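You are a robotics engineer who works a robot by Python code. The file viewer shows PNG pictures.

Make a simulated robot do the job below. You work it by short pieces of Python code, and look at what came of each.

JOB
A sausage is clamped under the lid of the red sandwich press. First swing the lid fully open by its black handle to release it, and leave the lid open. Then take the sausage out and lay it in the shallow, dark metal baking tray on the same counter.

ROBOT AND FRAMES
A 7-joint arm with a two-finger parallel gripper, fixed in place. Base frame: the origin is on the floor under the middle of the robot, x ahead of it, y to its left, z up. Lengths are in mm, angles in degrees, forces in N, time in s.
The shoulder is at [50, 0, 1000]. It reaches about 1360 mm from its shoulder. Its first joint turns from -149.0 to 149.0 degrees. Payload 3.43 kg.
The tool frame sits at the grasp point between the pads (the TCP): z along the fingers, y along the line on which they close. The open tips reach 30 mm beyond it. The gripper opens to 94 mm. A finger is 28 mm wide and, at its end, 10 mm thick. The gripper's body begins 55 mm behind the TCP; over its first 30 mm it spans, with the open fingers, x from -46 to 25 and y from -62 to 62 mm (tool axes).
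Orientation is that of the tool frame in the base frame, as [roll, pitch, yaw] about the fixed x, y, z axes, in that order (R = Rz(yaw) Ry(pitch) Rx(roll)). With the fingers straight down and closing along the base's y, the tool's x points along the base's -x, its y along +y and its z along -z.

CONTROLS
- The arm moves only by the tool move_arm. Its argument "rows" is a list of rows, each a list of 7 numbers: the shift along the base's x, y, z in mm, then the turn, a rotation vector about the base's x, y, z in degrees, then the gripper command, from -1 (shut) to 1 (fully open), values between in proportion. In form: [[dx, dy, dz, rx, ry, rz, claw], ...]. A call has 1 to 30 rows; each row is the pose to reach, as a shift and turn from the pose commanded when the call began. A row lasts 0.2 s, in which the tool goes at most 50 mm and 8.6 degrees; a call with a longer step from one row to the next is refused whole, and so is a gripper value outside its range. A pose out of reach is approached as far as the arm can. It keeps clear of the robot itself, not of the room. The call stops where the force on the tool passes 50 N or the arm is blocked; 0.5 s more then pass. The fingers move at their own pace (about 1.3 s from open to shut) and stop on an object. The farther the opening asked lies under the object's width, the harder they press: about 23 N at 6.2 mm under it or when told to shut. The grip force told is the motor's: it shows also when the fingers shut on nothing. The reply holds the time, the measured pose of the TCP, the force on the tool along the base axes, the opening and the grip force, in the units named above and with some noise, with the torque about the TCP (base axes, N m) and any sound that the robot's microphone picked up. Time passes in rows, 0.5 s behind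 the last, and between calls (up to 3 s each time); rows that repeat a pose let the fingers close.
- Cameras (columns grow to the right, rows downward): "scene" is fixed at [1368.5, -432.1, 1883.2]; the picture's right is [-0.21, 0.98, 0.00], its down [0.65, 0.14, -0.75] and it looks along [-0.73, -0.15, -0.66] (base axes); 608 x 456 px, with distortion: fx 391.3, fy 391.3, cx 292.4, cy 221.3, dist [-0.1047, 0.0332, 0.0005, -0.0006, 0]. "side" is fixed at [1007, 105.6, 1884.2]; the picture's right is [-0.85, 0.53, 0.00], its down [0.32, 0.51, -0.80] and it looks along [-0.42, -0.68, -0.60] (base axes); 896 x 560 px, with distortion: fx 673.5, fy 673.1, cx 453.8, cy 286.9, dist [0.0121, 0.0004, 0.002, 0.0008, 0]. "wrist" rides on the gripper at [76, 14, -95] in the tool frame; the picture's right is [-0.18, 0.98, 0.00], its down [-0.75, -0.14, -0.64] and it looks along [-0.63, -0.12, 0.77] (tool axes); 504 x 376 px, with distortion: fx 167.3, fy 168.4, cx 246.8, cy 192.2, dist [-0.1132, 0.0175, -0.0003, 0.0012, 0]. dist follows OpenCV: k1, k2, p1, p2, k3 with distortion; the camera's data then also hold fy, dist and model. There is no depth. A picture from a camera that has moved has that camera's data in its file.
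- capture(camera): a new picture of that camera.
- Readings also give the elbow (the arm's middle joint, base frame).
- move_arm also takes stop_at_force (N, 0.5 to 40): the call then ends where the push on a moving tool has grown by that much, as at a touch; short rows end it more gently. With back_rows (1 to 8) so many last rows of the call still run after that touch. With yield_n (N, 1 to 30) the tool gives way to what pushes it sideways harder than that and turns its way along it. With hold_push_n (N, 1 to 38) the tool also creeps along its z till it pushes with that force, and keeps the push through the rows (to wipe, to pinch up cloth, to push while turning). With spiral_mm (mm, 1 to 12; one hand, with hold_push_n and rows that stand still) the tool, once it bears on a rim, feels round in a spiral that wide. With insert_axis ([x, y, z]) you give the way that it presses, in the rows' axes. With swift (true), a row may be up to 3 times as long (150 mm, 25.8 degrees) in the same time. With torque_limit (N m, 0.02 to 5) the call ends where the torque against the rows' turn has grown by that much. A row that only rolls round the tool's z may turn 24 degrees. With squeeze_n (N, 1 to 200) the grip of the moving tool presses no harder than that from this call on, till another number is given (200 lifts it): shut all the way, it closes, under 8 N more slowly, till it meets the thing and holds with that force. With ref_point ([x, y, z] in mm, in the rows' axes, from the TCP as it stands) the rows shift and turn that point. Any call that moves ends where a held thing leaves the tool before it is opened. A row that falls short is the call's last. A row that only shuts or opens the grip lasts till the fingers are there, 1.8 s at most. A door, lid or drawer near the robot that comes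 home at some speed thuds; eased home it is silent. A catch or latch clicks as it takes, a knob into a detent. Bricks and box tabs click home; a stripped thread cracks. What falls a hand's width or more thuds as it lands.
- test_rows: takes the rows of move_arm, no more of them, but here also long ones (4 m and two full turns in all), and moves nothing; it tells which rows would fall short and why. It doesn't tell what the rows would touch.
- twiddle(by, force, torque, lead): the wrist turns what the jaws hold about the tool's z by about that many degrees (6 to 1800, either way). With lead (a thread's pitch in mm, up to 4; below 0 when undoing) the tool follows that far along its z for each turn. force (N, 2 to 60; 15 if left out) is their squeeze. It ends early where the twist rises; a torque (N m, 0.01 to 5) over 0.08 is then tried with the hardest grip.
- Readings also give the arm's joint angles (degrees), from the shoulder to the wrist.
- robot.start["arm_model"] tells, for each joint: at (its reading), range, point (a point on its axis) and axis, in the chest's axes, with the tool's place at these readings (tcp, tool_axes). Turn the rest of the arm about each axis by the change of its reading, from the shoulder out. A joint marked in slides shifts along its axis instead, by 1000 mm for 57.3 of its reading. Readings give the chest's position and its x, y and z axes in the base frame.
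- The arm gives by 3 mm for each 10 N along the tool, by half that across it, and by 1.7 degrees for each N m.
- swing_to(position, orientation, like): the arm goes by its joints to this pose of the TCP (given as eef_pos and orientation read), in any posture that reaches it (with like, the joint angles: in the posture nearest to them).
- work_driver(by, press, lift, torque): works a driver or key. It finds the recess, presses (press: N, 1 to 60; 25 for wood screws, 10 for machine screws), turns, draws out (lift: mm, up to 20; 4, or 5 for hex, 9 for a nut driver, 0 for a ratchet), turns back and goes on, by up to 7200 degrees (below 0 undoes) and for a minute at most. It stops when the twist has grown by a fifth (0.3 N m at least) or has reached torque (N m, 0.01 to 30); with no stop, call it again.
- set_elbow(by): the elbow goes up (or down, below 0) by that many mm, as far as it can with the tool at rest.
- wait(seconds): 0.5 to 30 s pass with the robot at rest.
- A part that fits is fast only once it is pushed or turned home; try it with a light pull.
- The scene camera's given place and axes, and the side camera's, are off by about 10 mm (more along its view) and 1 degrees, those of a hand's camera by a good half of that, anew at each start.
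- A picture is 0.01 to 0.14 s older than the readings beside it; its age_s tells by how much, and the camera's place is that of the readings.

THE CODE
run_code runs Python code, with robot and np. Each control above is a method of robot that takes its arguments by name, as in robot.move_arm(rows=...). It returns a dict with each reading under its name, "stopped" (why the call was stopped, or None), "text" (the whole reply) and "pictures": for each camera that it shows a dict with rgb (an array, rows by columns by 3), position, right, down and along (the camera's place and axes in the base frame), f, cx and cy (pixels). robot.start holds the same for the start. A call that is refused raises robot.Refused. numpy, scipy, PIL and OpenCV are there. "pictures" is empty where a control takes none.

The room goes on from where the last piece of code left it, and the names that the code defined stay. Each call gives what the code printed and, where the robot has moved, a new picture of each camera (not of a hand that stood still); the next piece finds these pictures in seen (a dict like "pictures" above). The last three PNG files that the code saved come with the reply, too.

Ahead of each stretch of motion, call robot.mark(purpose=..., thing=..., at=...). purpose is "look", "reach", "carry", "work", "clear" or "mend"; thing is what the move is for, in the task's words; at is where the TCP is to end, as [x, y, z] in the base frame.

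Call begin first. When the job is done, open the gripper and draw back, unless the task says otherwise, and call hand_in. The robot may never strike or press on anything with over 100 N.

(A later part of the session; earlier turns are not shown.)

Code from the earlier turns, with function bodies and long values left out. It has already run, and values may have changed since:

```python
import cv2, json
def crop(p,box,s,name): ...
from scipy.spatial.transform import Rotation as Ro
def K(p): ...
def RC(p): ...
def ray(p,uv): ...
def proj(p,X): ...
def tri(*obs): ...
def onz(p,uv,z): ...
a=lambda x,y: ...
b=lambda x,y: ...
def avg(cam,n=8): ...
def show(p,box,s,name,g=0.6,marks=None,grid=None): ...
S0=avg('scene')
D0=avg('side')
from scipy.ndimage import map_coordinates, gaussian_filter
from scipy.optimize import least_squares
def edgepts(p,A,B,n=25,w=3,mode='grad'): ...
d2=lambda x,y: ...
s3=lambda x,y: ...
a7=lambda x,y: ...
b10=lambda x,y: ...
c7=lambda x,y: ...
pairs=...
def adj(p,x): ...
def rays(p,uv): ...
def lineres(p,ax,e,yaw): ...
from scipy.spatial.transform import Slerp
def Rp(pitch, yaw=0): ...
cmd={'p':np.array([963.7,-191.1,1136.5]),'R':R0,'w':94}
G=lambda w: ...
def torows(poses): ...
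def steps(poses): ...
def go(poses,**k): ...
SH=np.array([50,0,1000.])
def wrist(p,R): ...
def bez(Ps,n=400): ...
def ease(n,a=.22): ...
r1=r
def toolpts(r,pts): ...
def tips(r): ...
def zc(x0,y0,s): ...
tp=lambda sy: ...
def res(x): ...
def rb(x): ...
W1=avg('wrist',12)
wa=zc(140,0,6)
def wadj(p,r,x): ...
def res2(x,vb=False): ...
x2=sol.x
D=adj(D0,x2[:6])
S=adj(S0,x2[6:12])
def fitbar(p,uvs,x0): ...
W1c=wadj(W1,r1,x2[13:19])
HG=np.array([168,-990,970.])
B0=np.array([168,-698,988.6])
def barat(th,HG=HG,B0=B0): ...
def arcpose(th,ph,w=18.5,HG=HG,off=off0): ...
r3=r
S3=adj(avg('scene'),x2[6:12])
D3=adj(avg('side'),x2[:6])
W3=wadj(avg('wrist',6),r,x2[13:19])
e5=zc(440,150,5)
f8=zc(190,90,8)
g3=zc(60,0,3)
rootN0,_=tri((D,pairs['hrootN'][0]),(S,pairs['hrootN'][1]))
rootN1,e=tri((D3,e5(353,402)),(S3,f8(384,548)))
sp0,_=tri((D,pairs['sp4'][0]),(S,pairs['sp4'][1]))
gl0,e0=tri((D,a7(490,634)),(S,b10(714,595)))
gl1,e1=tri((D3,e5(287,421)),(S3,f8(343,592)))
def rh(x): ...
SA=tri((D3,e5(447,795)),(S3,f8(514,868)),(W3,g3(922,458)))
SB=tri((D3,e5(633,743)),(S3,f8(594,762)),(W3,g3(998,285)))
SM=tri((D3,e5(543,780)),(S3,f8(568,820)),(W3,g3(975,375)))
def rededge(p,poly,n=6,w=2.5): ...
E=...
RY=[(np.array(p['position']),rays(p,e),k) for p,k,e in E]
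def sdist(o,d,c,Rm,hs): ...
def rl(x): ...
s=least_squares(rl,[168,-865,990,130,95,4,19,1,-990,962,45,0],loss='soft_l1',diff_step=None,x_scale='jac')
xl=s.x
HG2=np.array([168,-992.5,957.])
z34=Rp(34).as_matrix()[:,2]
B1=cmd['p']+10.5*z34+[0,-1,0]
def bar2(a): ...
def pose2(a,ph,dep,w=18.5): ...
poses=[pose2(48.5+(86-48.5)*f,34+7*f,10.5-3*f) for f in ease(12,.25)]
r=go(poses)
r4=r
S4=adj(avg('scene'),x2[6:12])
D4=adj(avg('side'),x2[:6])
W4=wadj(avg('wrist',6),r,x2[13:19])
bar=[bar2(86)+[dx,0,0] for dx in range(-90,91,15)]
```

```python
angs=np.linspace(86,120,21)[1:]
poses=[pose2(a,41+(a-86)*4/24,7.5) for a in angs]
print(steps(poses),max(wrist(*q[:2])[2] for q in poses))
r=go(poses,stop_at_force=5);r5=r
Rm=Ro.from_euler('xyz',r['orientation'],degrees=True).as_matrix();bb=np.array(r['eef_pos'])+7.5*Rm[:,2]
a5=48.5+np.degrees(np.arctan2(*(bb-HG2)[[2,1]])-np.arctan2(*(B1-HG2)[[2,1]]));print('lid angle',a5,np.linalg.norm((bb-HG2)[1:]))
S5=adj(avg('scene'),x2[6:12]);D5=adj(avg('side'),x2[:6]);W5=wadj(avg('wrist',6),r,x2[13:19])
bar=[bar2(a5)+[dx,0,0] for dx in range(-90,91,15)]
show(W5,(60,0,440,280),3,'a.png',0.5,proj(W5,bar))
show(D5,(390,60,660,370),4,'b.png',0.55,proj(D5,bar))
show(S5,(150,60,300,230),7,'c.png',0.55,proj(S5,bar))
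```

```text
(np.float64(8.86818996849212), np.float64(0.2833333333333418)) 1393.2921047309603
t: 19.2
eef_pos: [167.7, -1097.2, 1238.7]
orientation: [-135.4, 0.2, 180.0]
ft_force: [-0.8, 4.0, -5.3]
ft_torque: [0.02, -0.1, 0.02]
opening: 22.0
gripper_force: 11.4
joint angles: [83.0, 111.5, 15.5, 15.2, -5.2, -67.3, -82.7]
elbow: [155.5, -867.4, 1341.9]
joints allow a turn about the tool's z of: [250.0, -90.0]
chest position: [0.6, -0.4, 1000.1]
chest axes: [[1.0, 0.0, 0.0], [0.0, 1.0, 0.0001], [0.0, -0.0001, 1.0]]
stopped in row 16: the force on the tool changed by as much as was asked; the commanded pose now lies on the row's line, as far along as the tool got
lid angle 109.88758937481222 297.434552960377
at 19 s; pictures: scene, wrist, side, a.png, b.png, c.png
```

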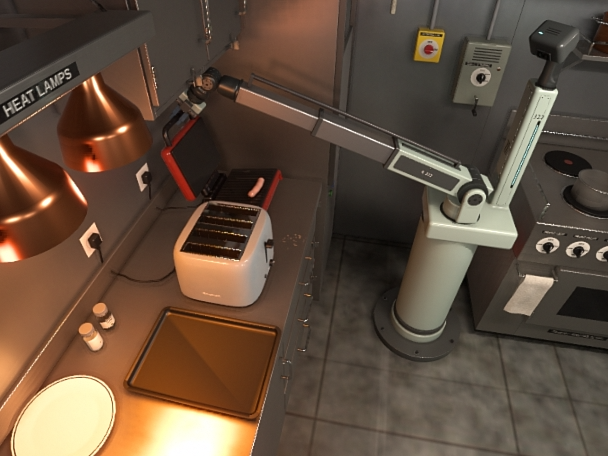

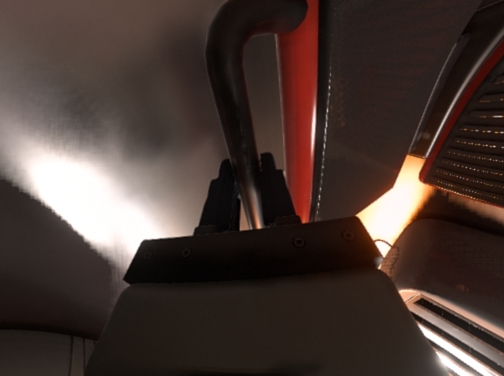

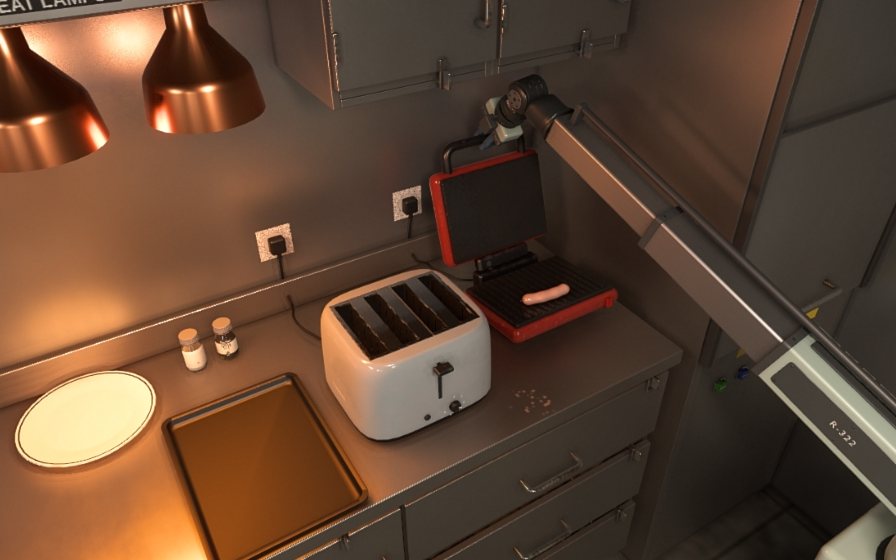

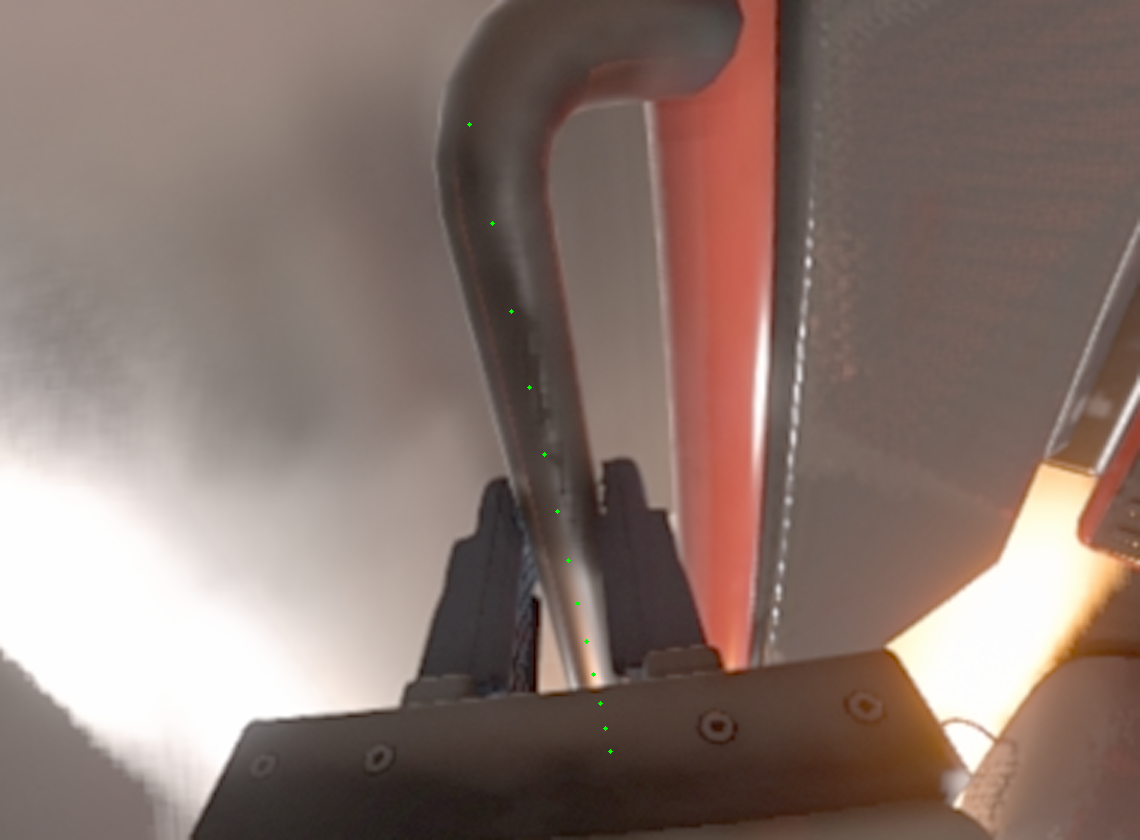

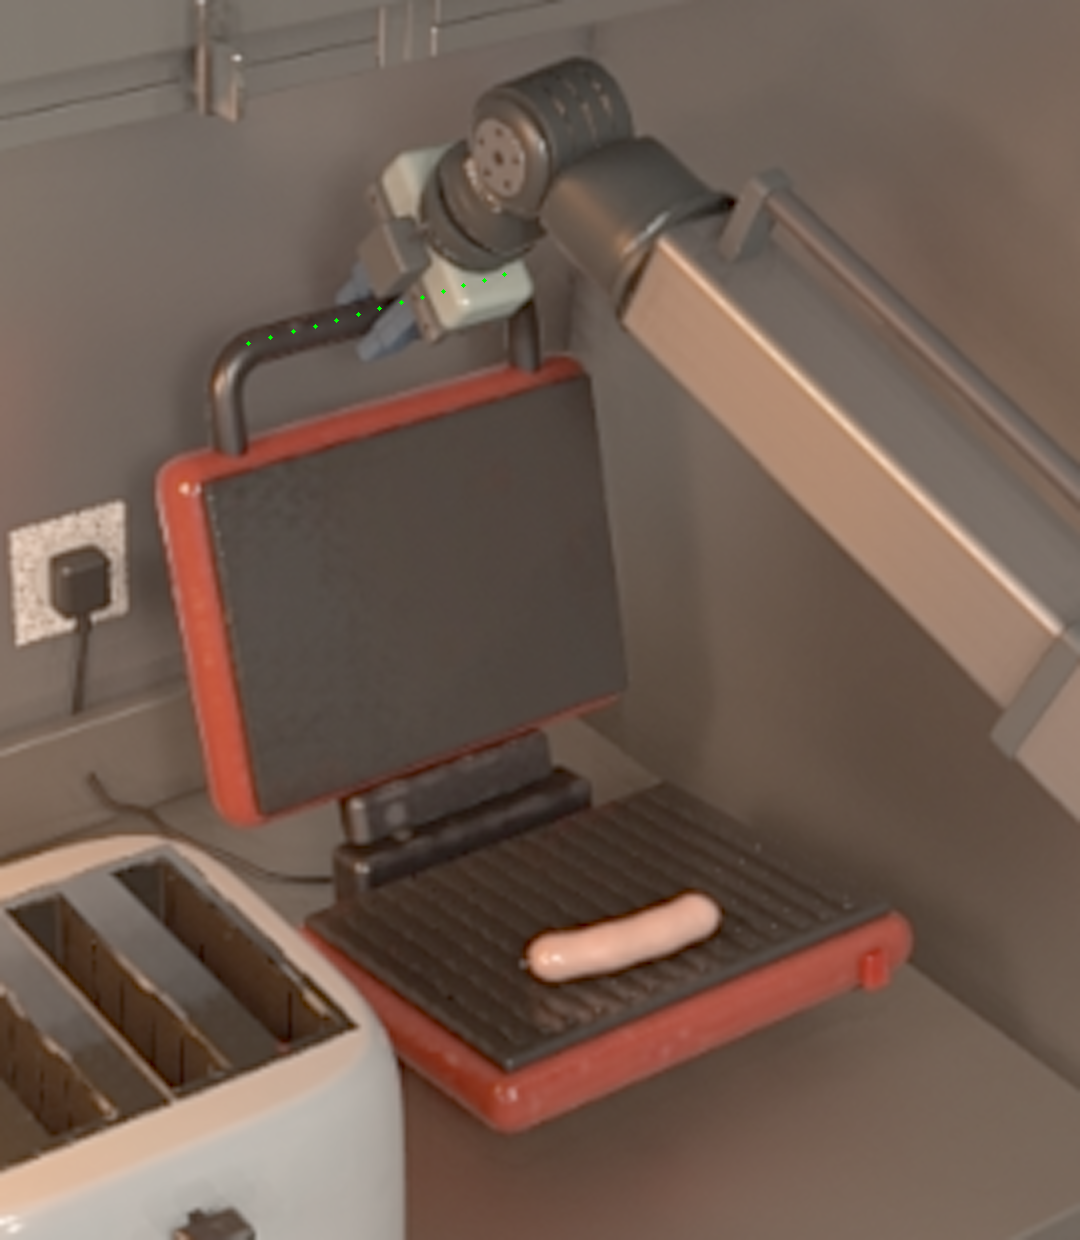

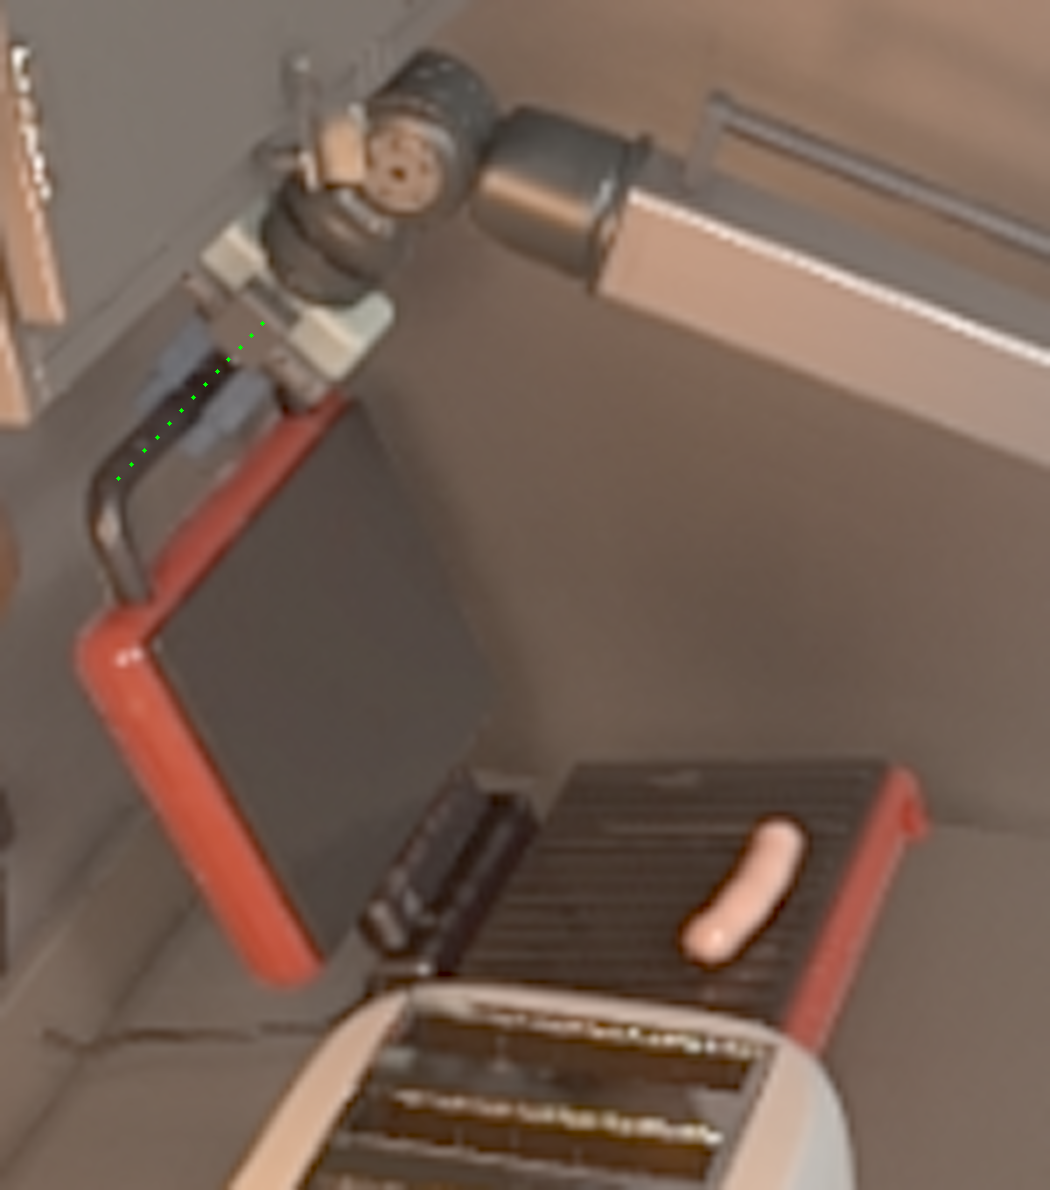

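```python
h4=zc(410,60,4);h5=zc(390,60,4);k4=zc(170,60,7);k5=zc(150,60,7)
feat=[('front near',np.array([304,-763,931.6]),h4(433,1110),h5(508,1066),None,None),
('front far',np.array([30,-763,930]),h4(815,955),h5(892,907),k4(770,803),k5(890,762)),
('rear near',np.array([304,-963,930.]),h4(233,922),h5(307,919),None,None),
('rear far',np.array([30,-965,928.]),h4(587,788),h5(665,783),k4(448,765),k5(577,765)),
('sausA',SA[0],h4(478,996),h5(549,958),k4(589,972),k5(706,942)),
('sausB',SB[0],h4(627,955),h5(699,915),k4(660,875),k5(780,841)),
('tab',np.array([60,-740,906.6]),h4(794,1016),h5(874,969),None,None),
('block',np.array([250.7,-980,939.3]),h4(287,868),h5(360,868),None,None)]
def rt(x):
    pv=np.array([168,x[0],x[1]]);Rm=Ro.from_euler('x',x[2],degrees=True);r=[]
    for n,X,u0,u1,v0,v1 in feat:
        Y=pv+Rm.apply(X-pv);r+=list(proj(D,Y)[0]-proj(D,X)[0]-(np.array(u1)-u0))
        if v0: r+=list(proj(S,Y)[0]-proj(S,X)[0]-(np.array(v1)-v0))
    return r
s=least_squares(rt,[-960,879,7]);print(s.x,s.fun);PV=np.array([168,s.x[0],s.x[1]]);tilt=s.x[2]
bflat=PV+Ro.from_euler('x',-tilt,degrees=True).apply(bb-PV)
print(bb,bflat,np.linalg.norm((bflat-HG2)[1:]),48.5+np.degrees(np.arctan2(*(bflat-HG2)[[2,1]])-np.arctan2(*(B1-HG2)[[2,1]])))
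# plate edge of the lid, on the plane x=304
def onx(p,uv,x): o,d=ray(p,uv);return o+d*(x-o[0])/d[0]
for p,u,v in[(D,h4(219,531),h4(203,820)),(D,h5(208,488),h5(261,814)),(S,k4(190,633),k4(219,948)),(S,k5(155,647),k5(328,965))]:
    A_,B_=onx(p,u,304),onx(p,v,304);print(A_,B_,np.degrees(np.arctan2(A_[2]-B_[2],A_[1]-B_[1])))
```

```text
[-960.   887.2    8. ] [-0.4 -0.7 -0.   0.9  0.9  0.3  0.1 -0.2 -1.   0.6  0.4  0.1 -0.  -0.2  0.3 -0.2 -0.1 -0.4 -0.  -0.   0.3  0.2  0.1 -0.3]
[  167.7 -1102.5  1233.4] [  167.7 -1052.6  1249.9] 299.00072947825527 99.78377667478074
[ 304.  -977.9 1184.3] [ 304.  -992.9  986.6] 85.66223900720097
[  304.  -1072.6  1168.6] [  304.  -1017.1   976.9] 106.14336684682648
[ 304.  -978.4 1185. ] [ 304.  -995.4  988. ] 85.05820811351245
[  304.  -1075.6  1166.5] [  304.  -1015.8   973.4] 107.19593517868621
at 19 s; pictures: none, as the robot has not moved
```

```python
p0=cmd['p'].copy();Rc=cmd['R'];poses=[]
for f in ease(10,.4):
    Rr=Ro.from_euler('x',-8.0*f,degrees=True);poses.append((PV+Rr.apply(p0-PV),Rr*Rc,18.5))
print(steps(poses),poses[-1][0])
robot.mark(purpose='mend',thing='sandwich press, set flat again with its lid fully open',at=[float(v) for v in poses[-1][0]])
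r=go(poses);r6=r
S6=adj(avg('scene'),x2[6:12]);D6=adj(avg('side'),x2[:6]);W6=wadj(avg('wrist',6),r,x2[13:19])
show(D6,(410,60,680,370),4,'b.png',0.55,[f[2] for f in feat])
show(S6,(170,60,320,230),7,'c.png',0.55,[f[4] for f in feat if f[4]])
```

```text
(np.float64(7.393969723542221), np.float64(1.1226760945269032)) [  167.7 -1046.9  1254.4]
t: 21.6
eef_pos: [166.6, -1046.6, 1255.4]
orientation: [-127.2, 0.1, 179.7]
ft_force: [-1.1, 3.6, -2.7]
ft_torque: [-0.04, -0.12, -0.01]
opening: 22.0
gripper_force: 11.3
joint angles: [82.4, 112.7, 13.7, 13.3, -7.2, -60.4, -81.6]
elbow: [158.2, -797.7, 1333.4]
joints allow a turn about the tool's z of: [250.0, -90.0]
chest position: [0.6, -0.3, 1000.1]
chest axes: [[1.0, 0.0, 0.0], [0.0, 1.0, 0.0], [0.0, 0.0, 1.0]]
at 22 s; pictures: scene, wrist, side, b.png, c.png
```

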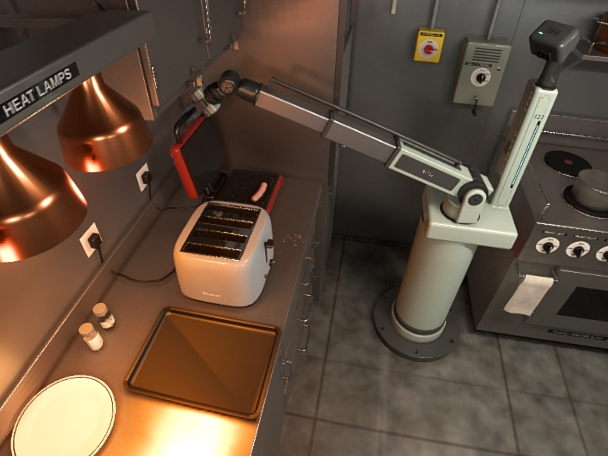

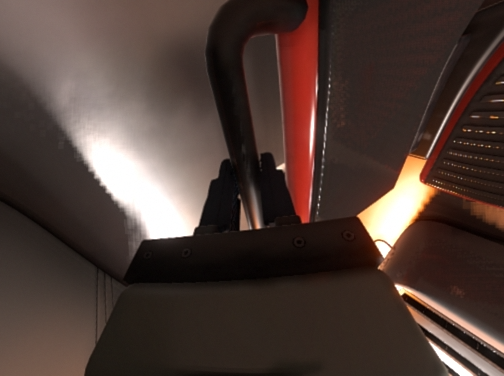

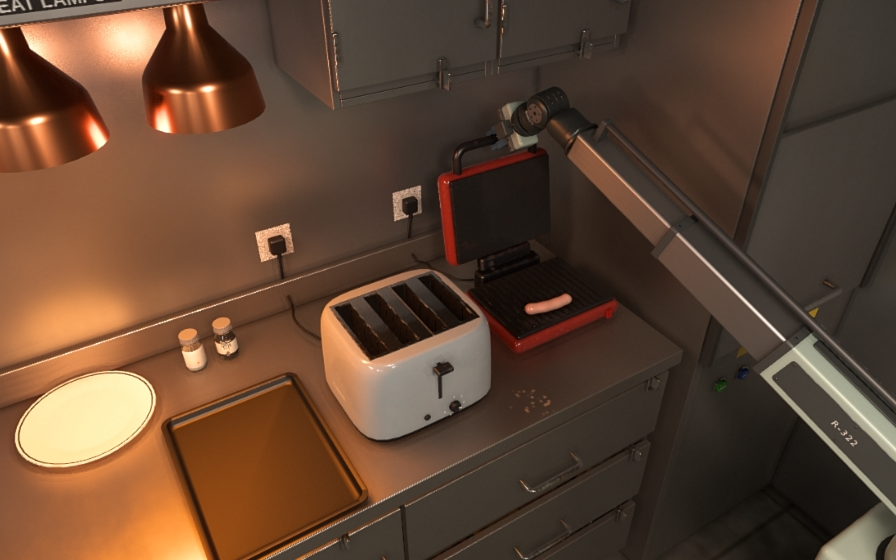

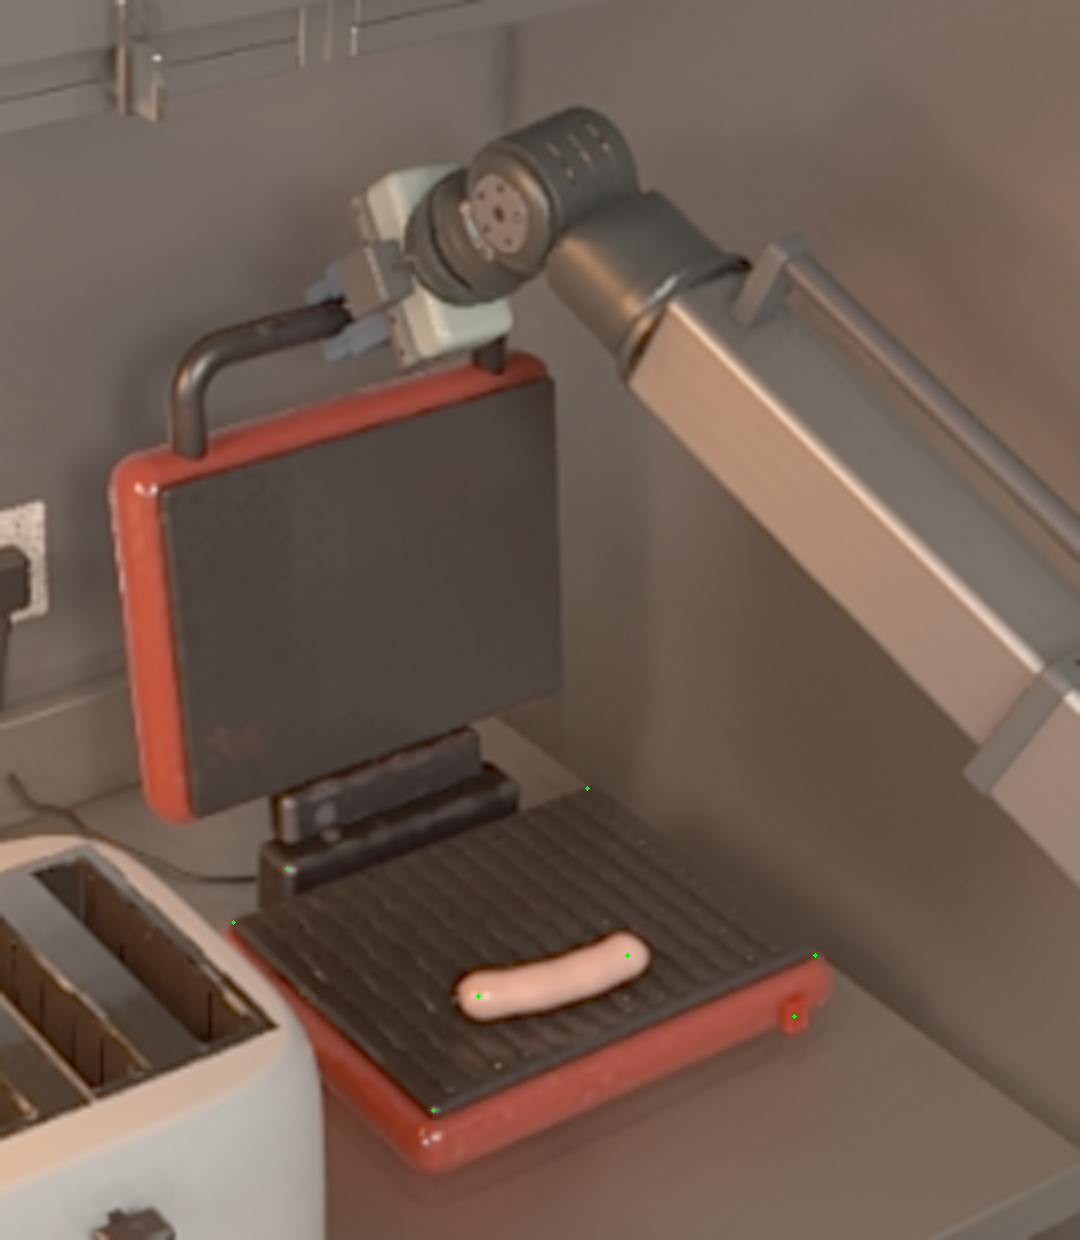

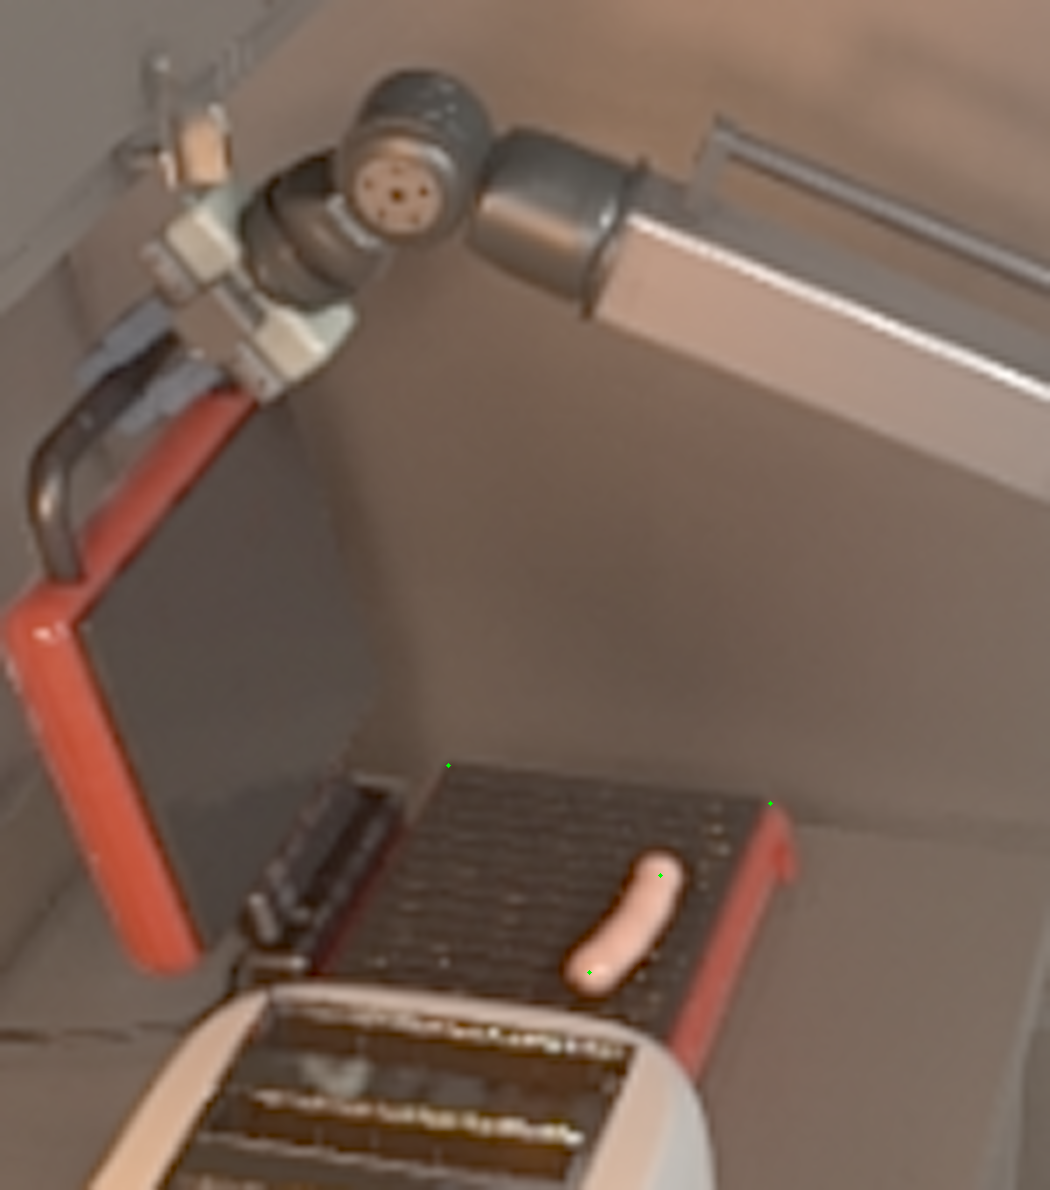

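```python
sa,sb_,sm=SA[0],SB[0],SM[0];yawS=np.degrees(np.arctan2(sa[1]-sb_[1],sa[0]-sb_[0]));print(yawS)
RS=Rp(90,yawS);hov=np.array([193,-798.5,1025.])
p0=cmd['p'].copy();Rc=cmd['R']
cv,Ln=bez([p0,p0+[0,110,68],[191,-800,1190],hov]);sl=Slerp([0,1],Ro.concatenate([Rc,RS]))
sm3=lambda u:(lambda v:v*v*(3-2*v))(float(np.clip(u,0,1)))
path=[(cv(f),sl(sm3((f-.08)/.88)),44+12*sm3((f-.2)/.5)) for f in ease(16,.28)]
print(Ln,steps(path))
for p,R,w in path[:8]: print(p,wrist(p,R))
t=robot.test_rows(rows=torows(path))['text'];print(t)
if 'every row' in t:
    robot.mark(purpose='clear',thing='black handle of the open lid',at=[float(v) for v in path[3][0]])
    r=go([(p0,Rc,44)])
    if r['opening']>36:
        robot.mark(purpose='reach',thing='sausage',at=[193.,-798.5,969.])
        r=go(path);r7=r
        S7=adj(avg('scene'),x2[6:12]);D7=adj(avg('side'),x2[:6]);W7=wadj(avg('wrist',8),r,x2[13:19])
        show(W7,(60,0,440,280),3,'a.png',0.6,proj(W7,[sa,sm,sb_]))
        show(D7,(410,110,680,370),4,'b.png',0.55,proj(D7,tips(r)))
```

```text
-9.829488393190646
406.12254658941873 (np.float64(31.780004437910844), np.float64(7.098450968933125))
[  167.7 -1042.2  1257.2] [ 167.2 -883.3 1378.7]
[  167.9 -1027.8  1264.1] [ 167.4 -868.9 1385.6]
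[  168.7 -1004.4  1270.9] [ 168.3 -846.  1393. ]
[ 170.4 -974.6 1272.2] [ 170.6 -820.4 1399.5]
[ 172.9 -943.7 1265.5] [ 174.  -798.4 1402.9]
[ 175.7 -915.1 1252.1] [ 178.  -783.1 1402.4]
[ 178.7 -889.4 1233.7] [ 181.9 -774.8 1397.5]
[ 181.6 -866.9 1211.4] [ 185.2 -772.7 1387.8]
every row is in reach
t: 22.6
eef_pos: [167.7, -1047.8, 1254.8]
orientation: [-127.2, 0.1, -179.9]
ft_force: [-0.2, -0.3, -0.1]
mean force: [-0.29, 1.61, -0.91]
ft_torque: [-0.01, 0.02, 0.02]
opening: 43.7
gripper_force: 0.0
joint angles: [82.5, 112.8, 13.7, 13.3, -6.6, -60.4, -82.2]
elbow: [158.9, -795.3, 1338.6]
joints allow a turn about the tool's z of: [250.0, -90.0]
chest position: [0.6, -0.3, 1000.1]
chest axes: [[1.0, 0.0, 0.0], [0.0, 1.0, 0.0], [0.0, 0.0, 1.0]]
t: 26.2
eef_pos: [192.8, -798.3, 1025.0]
orientation: [-179.8, -0.1, 170.2]
ft_force: [0.2, -0.1, -0.1]
ft_torque: [-0.02, -0.07, 0.03]
opening: 55.7
gripper_force: 0.0
joint angles: [79.9, 105.5, 9.9, 9.6, -0.1, -105.3, -70.1]
elbow: [174.6, -703.0, 1201.8]
joints allow a turn about the tool's z of: [240.0, -100.0]
chest position: [0.6, -0.3, 1000.1]
chest axes: [[1.0, 0.0, 0.0], [0.0, 1.0, 0.0], [0.0, 0.0, 1.0]]
at 26 s; pictures: scene, wrist, side, a.png, b.png
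```

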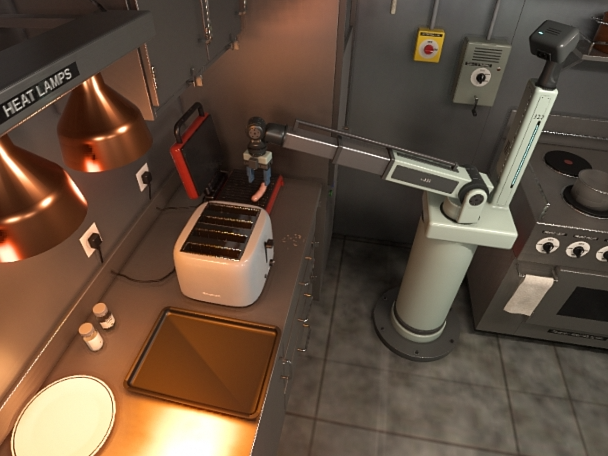

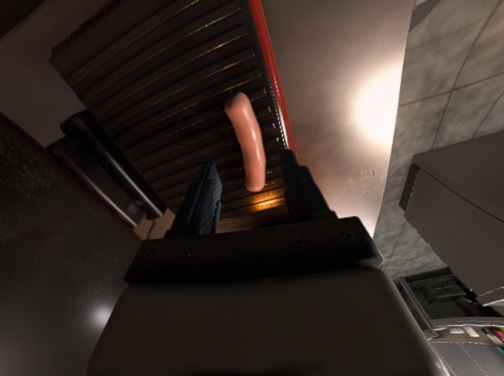

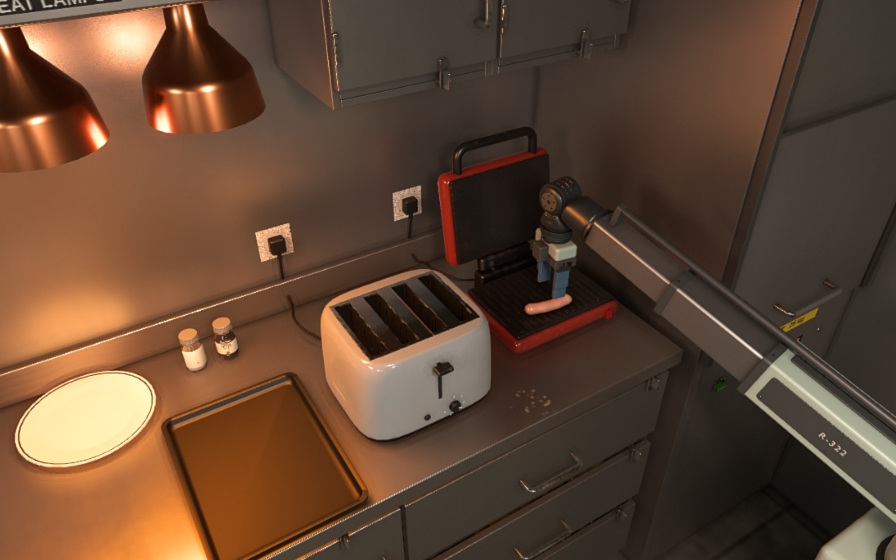

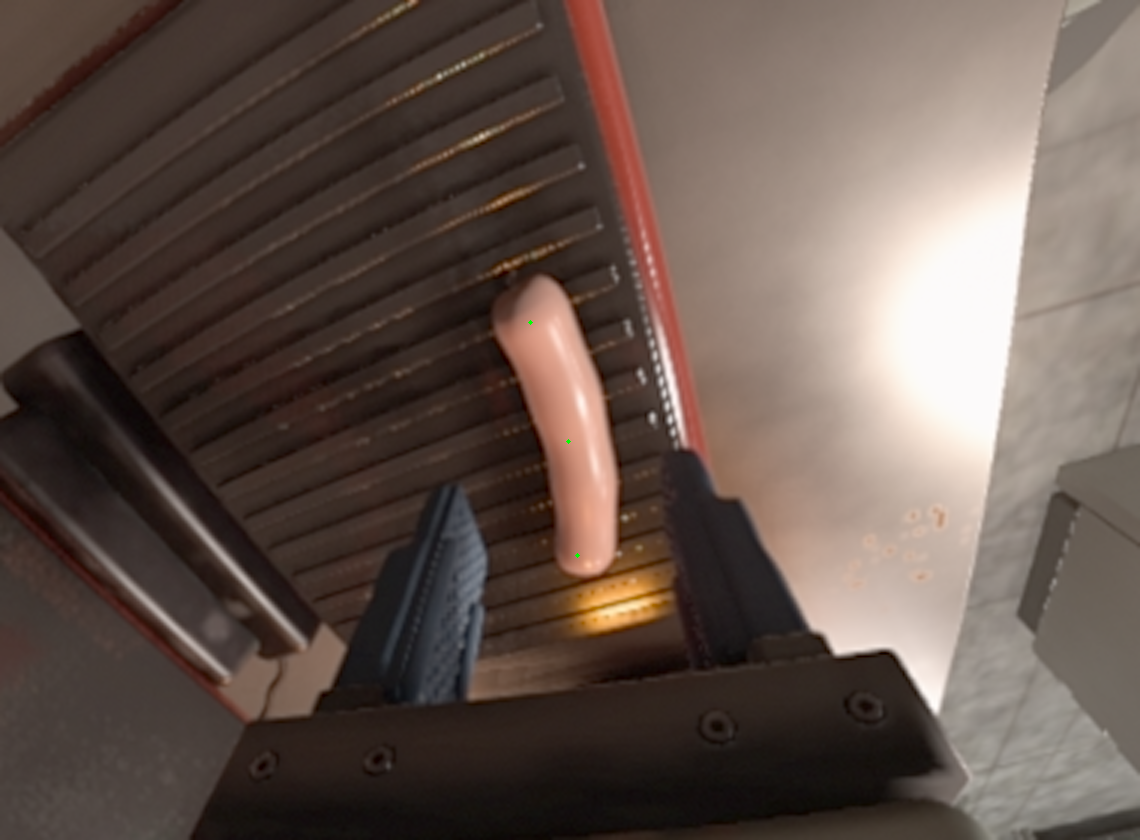

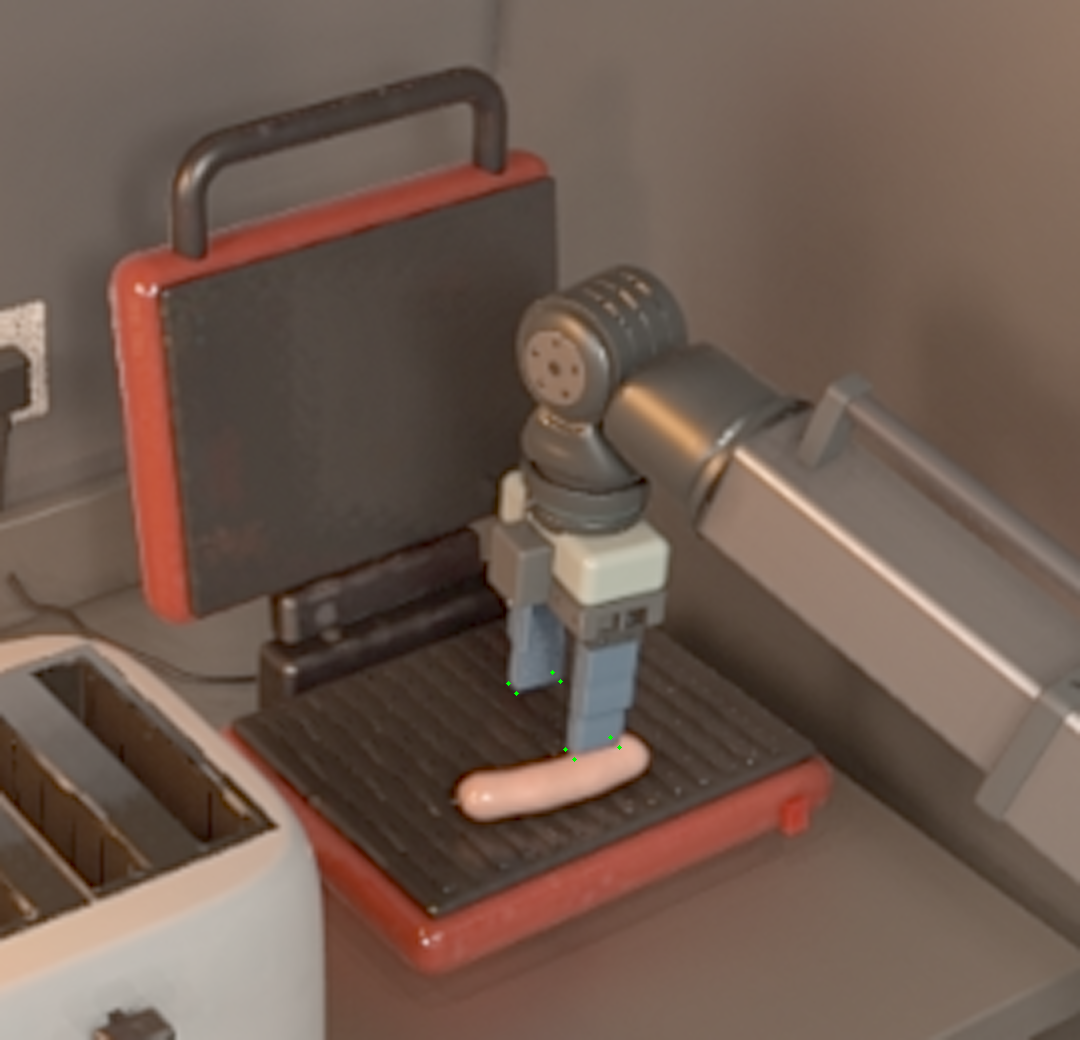

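```python
m4=zc(410,110,4)
print('knot',tri((W7,g3(510,275)),(W3,g3(1001,243))))
for u,v in [((580,155),(1125,175)),((598,217),(1103,230)),((614,274),(1086,278)),((628,327),(1068,322)),((641,376),(1053,362)),((653,418),(1041,400))]: print('rib',tri((W7,g3(*u)),(W3,g3(*v))))
print('rear far',tri((W7,g3(0,152)),(D,h4(587,788))))
# sausage as a bent capsule, fitted to its outline in four views
def outline(p,seed,box):
    im=np.asarray(p['rgb'],float);g=gaussian_filter(im[...,0],.5);up=6
    sub=cv2.resize(g[box[1]:box[3],box[0]:box[2]],None,fx=up,fy=up,interpolation=cv2.INTER_CUBIC)
    sx,sy=int((seed[0]-box[0])*up),int((seed[1]-box[1])*up);thr=(np.percentile(sub,30)+sub[sy,sx]*.8)/2
    m=cv2.morphologyEx((sub>thr).astype(np.uint8),cv2.MORPH_OPEN,cv2.getStructuringElement(cv2.MORPH_ELLIPSE,(19,19)))
    n,lab=cv2.connectedComponents(m);c=cv2.findContours((lab==lab[sy,sx]).astype(np.uint8),cv2.RETR_EXTERNAL,cv2.CHAIN_APPROX_NONE)[0][0][:,0]
    c=c[np.linspace(0,len(c)-1,40).astype(int)];return (c+.5)/up-.5+box[:2]
OL=[(W7,outline(W7,g3(570,440),(215,80,275,200))),(W3,outline(W3,g3(975,375),(350,78,412,168))),(D3,outline(D3,e5(543,780),(515,285,582,322))),(S3,outline(S3,f8(568,820),(246,176,272,205)))]
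def cl(x):
    t=np.linspace(-1,1,81)[:,None];u=np.array([np.cos(np.radians(x[3])),np.sin(np.radians(x[3])),0]);n=np.array([-u[1],u[0],0])
    return x[:3]+t*x[4]*u-t**2*x[5]*n
def rs(x):
    c=cl(x);r=[]
    for p,e in OL:
        d=rays(p,e);v=c-p['position'];r+=list(np.linalg.norm(np.cross(v[None],d[:,None]),axis=2).min(1)-x[6])
    return r
s=least_squares(rs,[193,-797,949,-10,46,6,13],loss='soft_l1');xs=s.x;print(xs,np.std(s.fun),[np.std(s.fun[i*40:i*40+40]).round(1) for i in range(4)])
print('crumbs',tri((D,(532,401)),(S,(293,239))),tri((D,d2(1098,804)),(W7,g3(938,517))))
show(D0,(150,360,380,560),5,'a.png',0.7);show(S0,(115,295,290,425),7,'b.png',0.7)
```

```text
knot (array([ 130.6, -792.4,  970.9]), [1.2, 1.2])
rib (array([ 111. , -764.9,  951. ]), [0.6, 0.6])
rib (array([ 127.5, -764.9,  951.5]), [0.3, 0.3])
rib (array([ 144.1, -765. ,  950.5]), [0.0, 0.0])
rib (array([ 160.3, -765.4,  952.6]), [0.3, 0.3])
rib (array([ 176.9, -765.7,  952.7]), [0.6, 0.6])
rib (array([ 194.7, -765.6,  949.2]), [1.3, 1.3])
rear far (array([  29.9, -957.5,  923.2]), [8.8, 8.8])
[ 195.6 -794.6  952.2   -8.9   45.     5.5   11.9] 1.638496602522402 [np.float64(1.8), np.float64(2.6), np.float64(0.7), np.float64(0.4)]
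crumbs (array([ 362.4, -631.5,  882.5]), [0.7, 0.7]) (array([ 334.7, -613.6,  880.1]), [1.0, 1.0])
at 26 s; pictures: a.png, b.png
```

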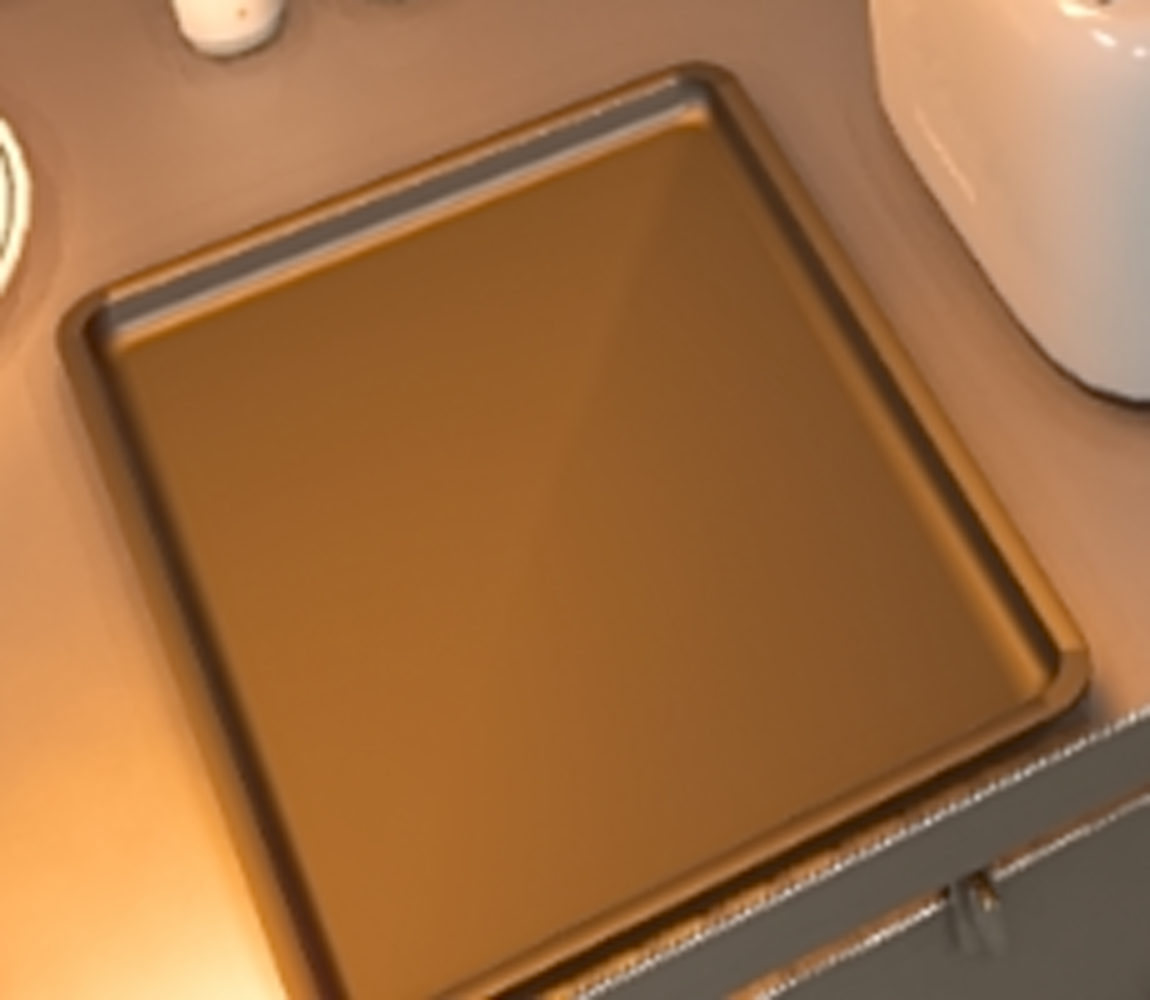

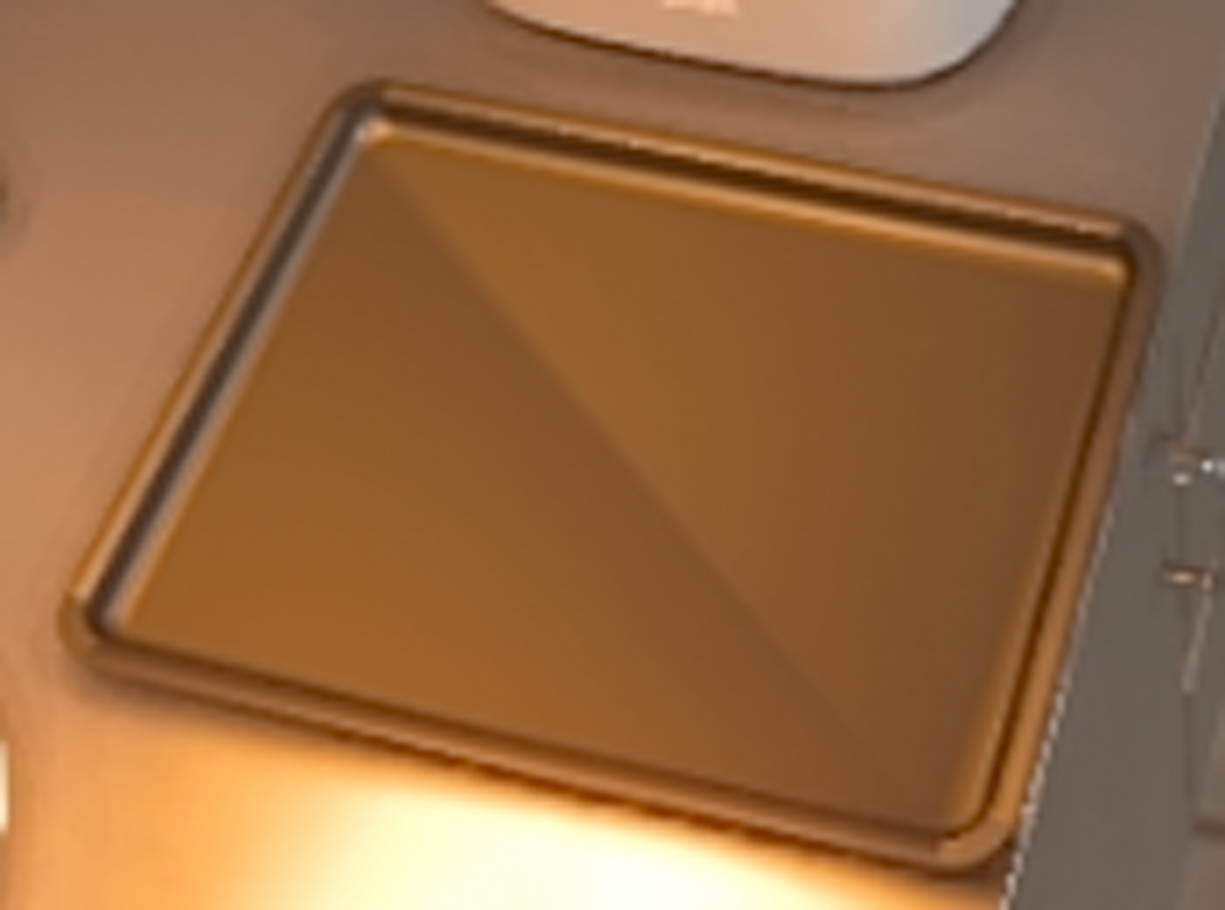

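```python
def capgeo(r):
    Rt=Ro.from_euler('xyz',r['orientation'],degrees=True).as_matrix();w=np.array(r['eef_pos'])-200*Rt[:,2]
    bo=(w-SH)/np.linalg.norm(w-SH);ax=np.cross(bo,Rt[:,2]);ax/=np.linalg.norm(ax);return w,ax*np.sign(ax[0])
caps=[(r3,e5(917,256),f8(920,198)),(r4,h4(586,220),k4(524,165)),(r5,h5(498,158),k5(399,173)),(r6,h4(499,214),k4(396,194)),(r7,m4(555,369),None)]
def unadj(p,r,x):
    Rt=Ro.from_euler('xyz',r['orientation'],degrees=True).as_matrix();return adj(p,-np.r_[Rt@x[:3],Rt@x[3:6]])
WR={'1':(W1,r1),'3':(unadj(W3,r3,x2[13:19]),r3),'7':(unadj(W7,r7,x2[13:19]),r7),'4':(unadj(W4,r4,x2[13:19]),r4)}
multi={'knot':[('7',g3(510,275)),('3',g3(1001,243))],
'ribA':[('7',g3(580,155)),('3',g3(1125,175))],'ribB':[('7',g3(598,217)),('3',g3(1103,230))],'ribC':[('7',g3(628,327)),('3',g3(1068,322))],
'front near':[('side',h4(433,1110)),('1',wa(782,1245)),('3',g3(993,572))],
'rear near':[('side',h4(233,922)),('3',g3(735,465)),('4',g3(947,488))],
'rear far':[('side',h4(587,788)),('scene',k4(448,765)),('3',g3(737,45))],
'crumb':[('side',d2(1098,804)),('7',g3(938,517))],
'endA':[('side',e5(447,795)),('scene',f8(514,868)),('3',g3(922,458)),('7',g3(585,548))]}
def res3(x,vb=False):
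    r=list(res2(x));Q={'side':adj(D0,x[:6]),'scene':adj(S0,x[6:12])}
    for k,(p,rr) in WR.items(): Q[k]=wadj(p,rr,x[13:19])
    for rr,u,v in caps:
        w,ax=capgeo(rr);X=w+x[23]*ax;e=list(proj(Q['side'],X)[0]-u)+(list(proj(Q['scene'],X)[0]-v) if v else [])
        r+=list(np.array(e)/.5)
        if vb: print('cap',np.array(e))
    for n,ob in multi.items():
        X,_=tri(*[(Q[c],u) for c,u in ob]);e=np.ravel([proj(Q[c],X)[0]-u for c,u in ob]);r+=list(e/.8)
        if vb: print(n,X,e)
    return np.array(r)
sol=least_squares(res3,x2,loss='soft_l1',x_scale='jac',max_nfev=25);x3=sol.x;res3(x3,True)
with np.printoptions(precision=2): print(x3)
Dn=adj(D0,x3[:6]);Sn=adj(S0,x3[6:12])
OL=[(wadj(*WR['7'],x3[13:19]),OL[0][1]),(wadj(*WR['3'],x3[13:19]),OL[1][1]),(Dn,OL[2][1]),(Sn,OL[3][1])]
s=least_squares(rs,xs,loss='soft_l1');xs=s.x;print('sausage',xs,[np.std(s.fun[i*40:i*40+40]).round(1) for i in range(4)])
t5=zc(150,360,5);u7=zc(115,295,7)
for u,v in[((697,128),(378,142)),((120,352),(132,628)),((712,65),(358,85)),((62,325),(62,642)),((1090,675),(1150,222))]: print('tray',tri((Dn,t5(*u)),(Sn,u7(*v))))
print('toaster',tri((Dn,pairs['tob'][0]),(Sn,pairs['tob'][1])),'crumbs',tri((Dn,(532,401)),(Sn,(293,239))),'lamp',tri((Dn,d2(408,225)),(Sn,s3(318,440))))
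```

```text
cap [-0.7 -0.  -0.3  0.2]
cap [0.2 0.8 0.2 0.5]
cap [-0.2 -0.1 -0.3 -0.1]
cap [ 0.4 -0.3  0.3 -0.1]
cap [-0.3  0.2]
knot [ 131.  -792.8  966.2] [-0.6 -0.7  0.   0.6]
ribA [ 110.7 -764.4  948.4] [-0.2 -0.3  0.   0.3]
ribB [ 127.6 -764.4  948. ] [-0. -0. -0.  0.]
ribC [ 161.5 -764.9  947.7] [ 0.1  0.4  0.1 -0.3]
front near [ 305.4 -759.9  933.3] [ 0.3 -0.4  0.9  0.9 -0.8 -0.7]
rear near [ 304.5 -960.3  932.9] [-0.3 -0.3  0.2 -0.3  0.3  0.2]
rear far [  33.5 -961.   929.9] [ 0.8 -0.1 -0.3  0.1 -0.   0.7]
crumb [ 335.9 -612.3  881.6] [-0.5 -0.2  0.5 -0.5]
endA [ 240.2 -808.3  951.3] [ 0.2 -0.2  0.2  0.2  1.1 -0.3 -1.3  1.5]
[   1.47   -2.92   -4.48   -0.68    0.25   -0.33   -0.31    5.49   -4.49   -0.16   -0.07   -0.49   -0.33    0.55   -1.7    -1.79    0.08    0.47   -0.22
   24.81   39.49   21.6   -64.63   35.3  -695.71  989.6    11.07    0.  ]
sausage [ 196.  -794.2  952.3   -8.7   45.3    5.3   11.8] [np.float64(1.5), np.float64(1.8), np.float64(0.6), np.float64(0.4)]
tray (array([ 762.7, -940.3,  879.7]), [0.2, 0.2])
tray (array([ 996.3, -935.5,  888.5]), [0.7, 0.7])
tray (array([ 748.8, -951.4,  899.8]), [0.2, 0.2])
tray (array([1011.2, -954.4,  896.2]), [1.6, 1.6])
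tray (array([ 748.2, -594.4,  900.8]), [2.3, 2.3])
toaster (array([ 665.4, -722.6, 1072. ]), [0.9, 0.9]) crumbs (array([ 362.7, -630.9,  882.8]), [0.7, 0.7]) lamp (array([ 812.5, -904. , 1501.4]), [3.0, 3.0])
at 26 s; pictures: none, as the robot has not moved
```

```python
W7n=OL[0][0]
obs=[(W7n,g3(*u)) for u in[(581,165),(600,226),(615,275),(629,327),(642,377),(653,418)]]+[(Dn,e5(*u)) for u in[(789,751),(729,777),(666,801),(637,815),(408,911)]]+[(Sn,f8(*u)) for u in[(685,692),(668,748),(620,858)]]
def rr_(x):
    o_=[]
    for p,uv in obs:
        o,d=ray(p,uv);n=np.cross([1,0,0],d);n/=np.linalg.norm(n);o_.append((np.array([0,*x])-o)@n)
    return o_
s=least_squares(rr_,[-765,940]);print(s.x,s.fun)
print('knot +x',tri((Dn,e5(419,802)),(OL[1][0],g3(918,483))),'knot -x', onx(W7n,g3(510,275),138),onz(W7n,g3(510,275),952),onz(OL[1][0],g3(1001,243),952))
OLs=OL;OL=[OLs[0],OLs[2],OLs[3]];s=least_squares(rs,xs,loss='soft_l1');print(s.x,np.std(s.fun));OL=OLs
show(W7n,(200,70,300,210),8,'a.png',0.7,np.vstack([OL[0][1],proj(W7n,cl(s.x)[::8])]))
```

```text
[-764.7  938. ] [-0.2 -0.4 -0.7 -0.4 -0.1 -0.  -1.  -1.1  0.2 -0.5  0.5  2.6 -0.3  1.2]
knot +x (array([ 256.1, -808.2,  953.3]), [0.4, 0.4]) knot -x [ 138.  -802.5  894.7] [ 133.  -794.5  952. ] [ 132.4 -797.6  952. ]
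[ 195.8 -793.6  952.5   -8.7   45.5    5.5   11.8] 0.8424835515054885
at 26 s; pictures: a.png
```

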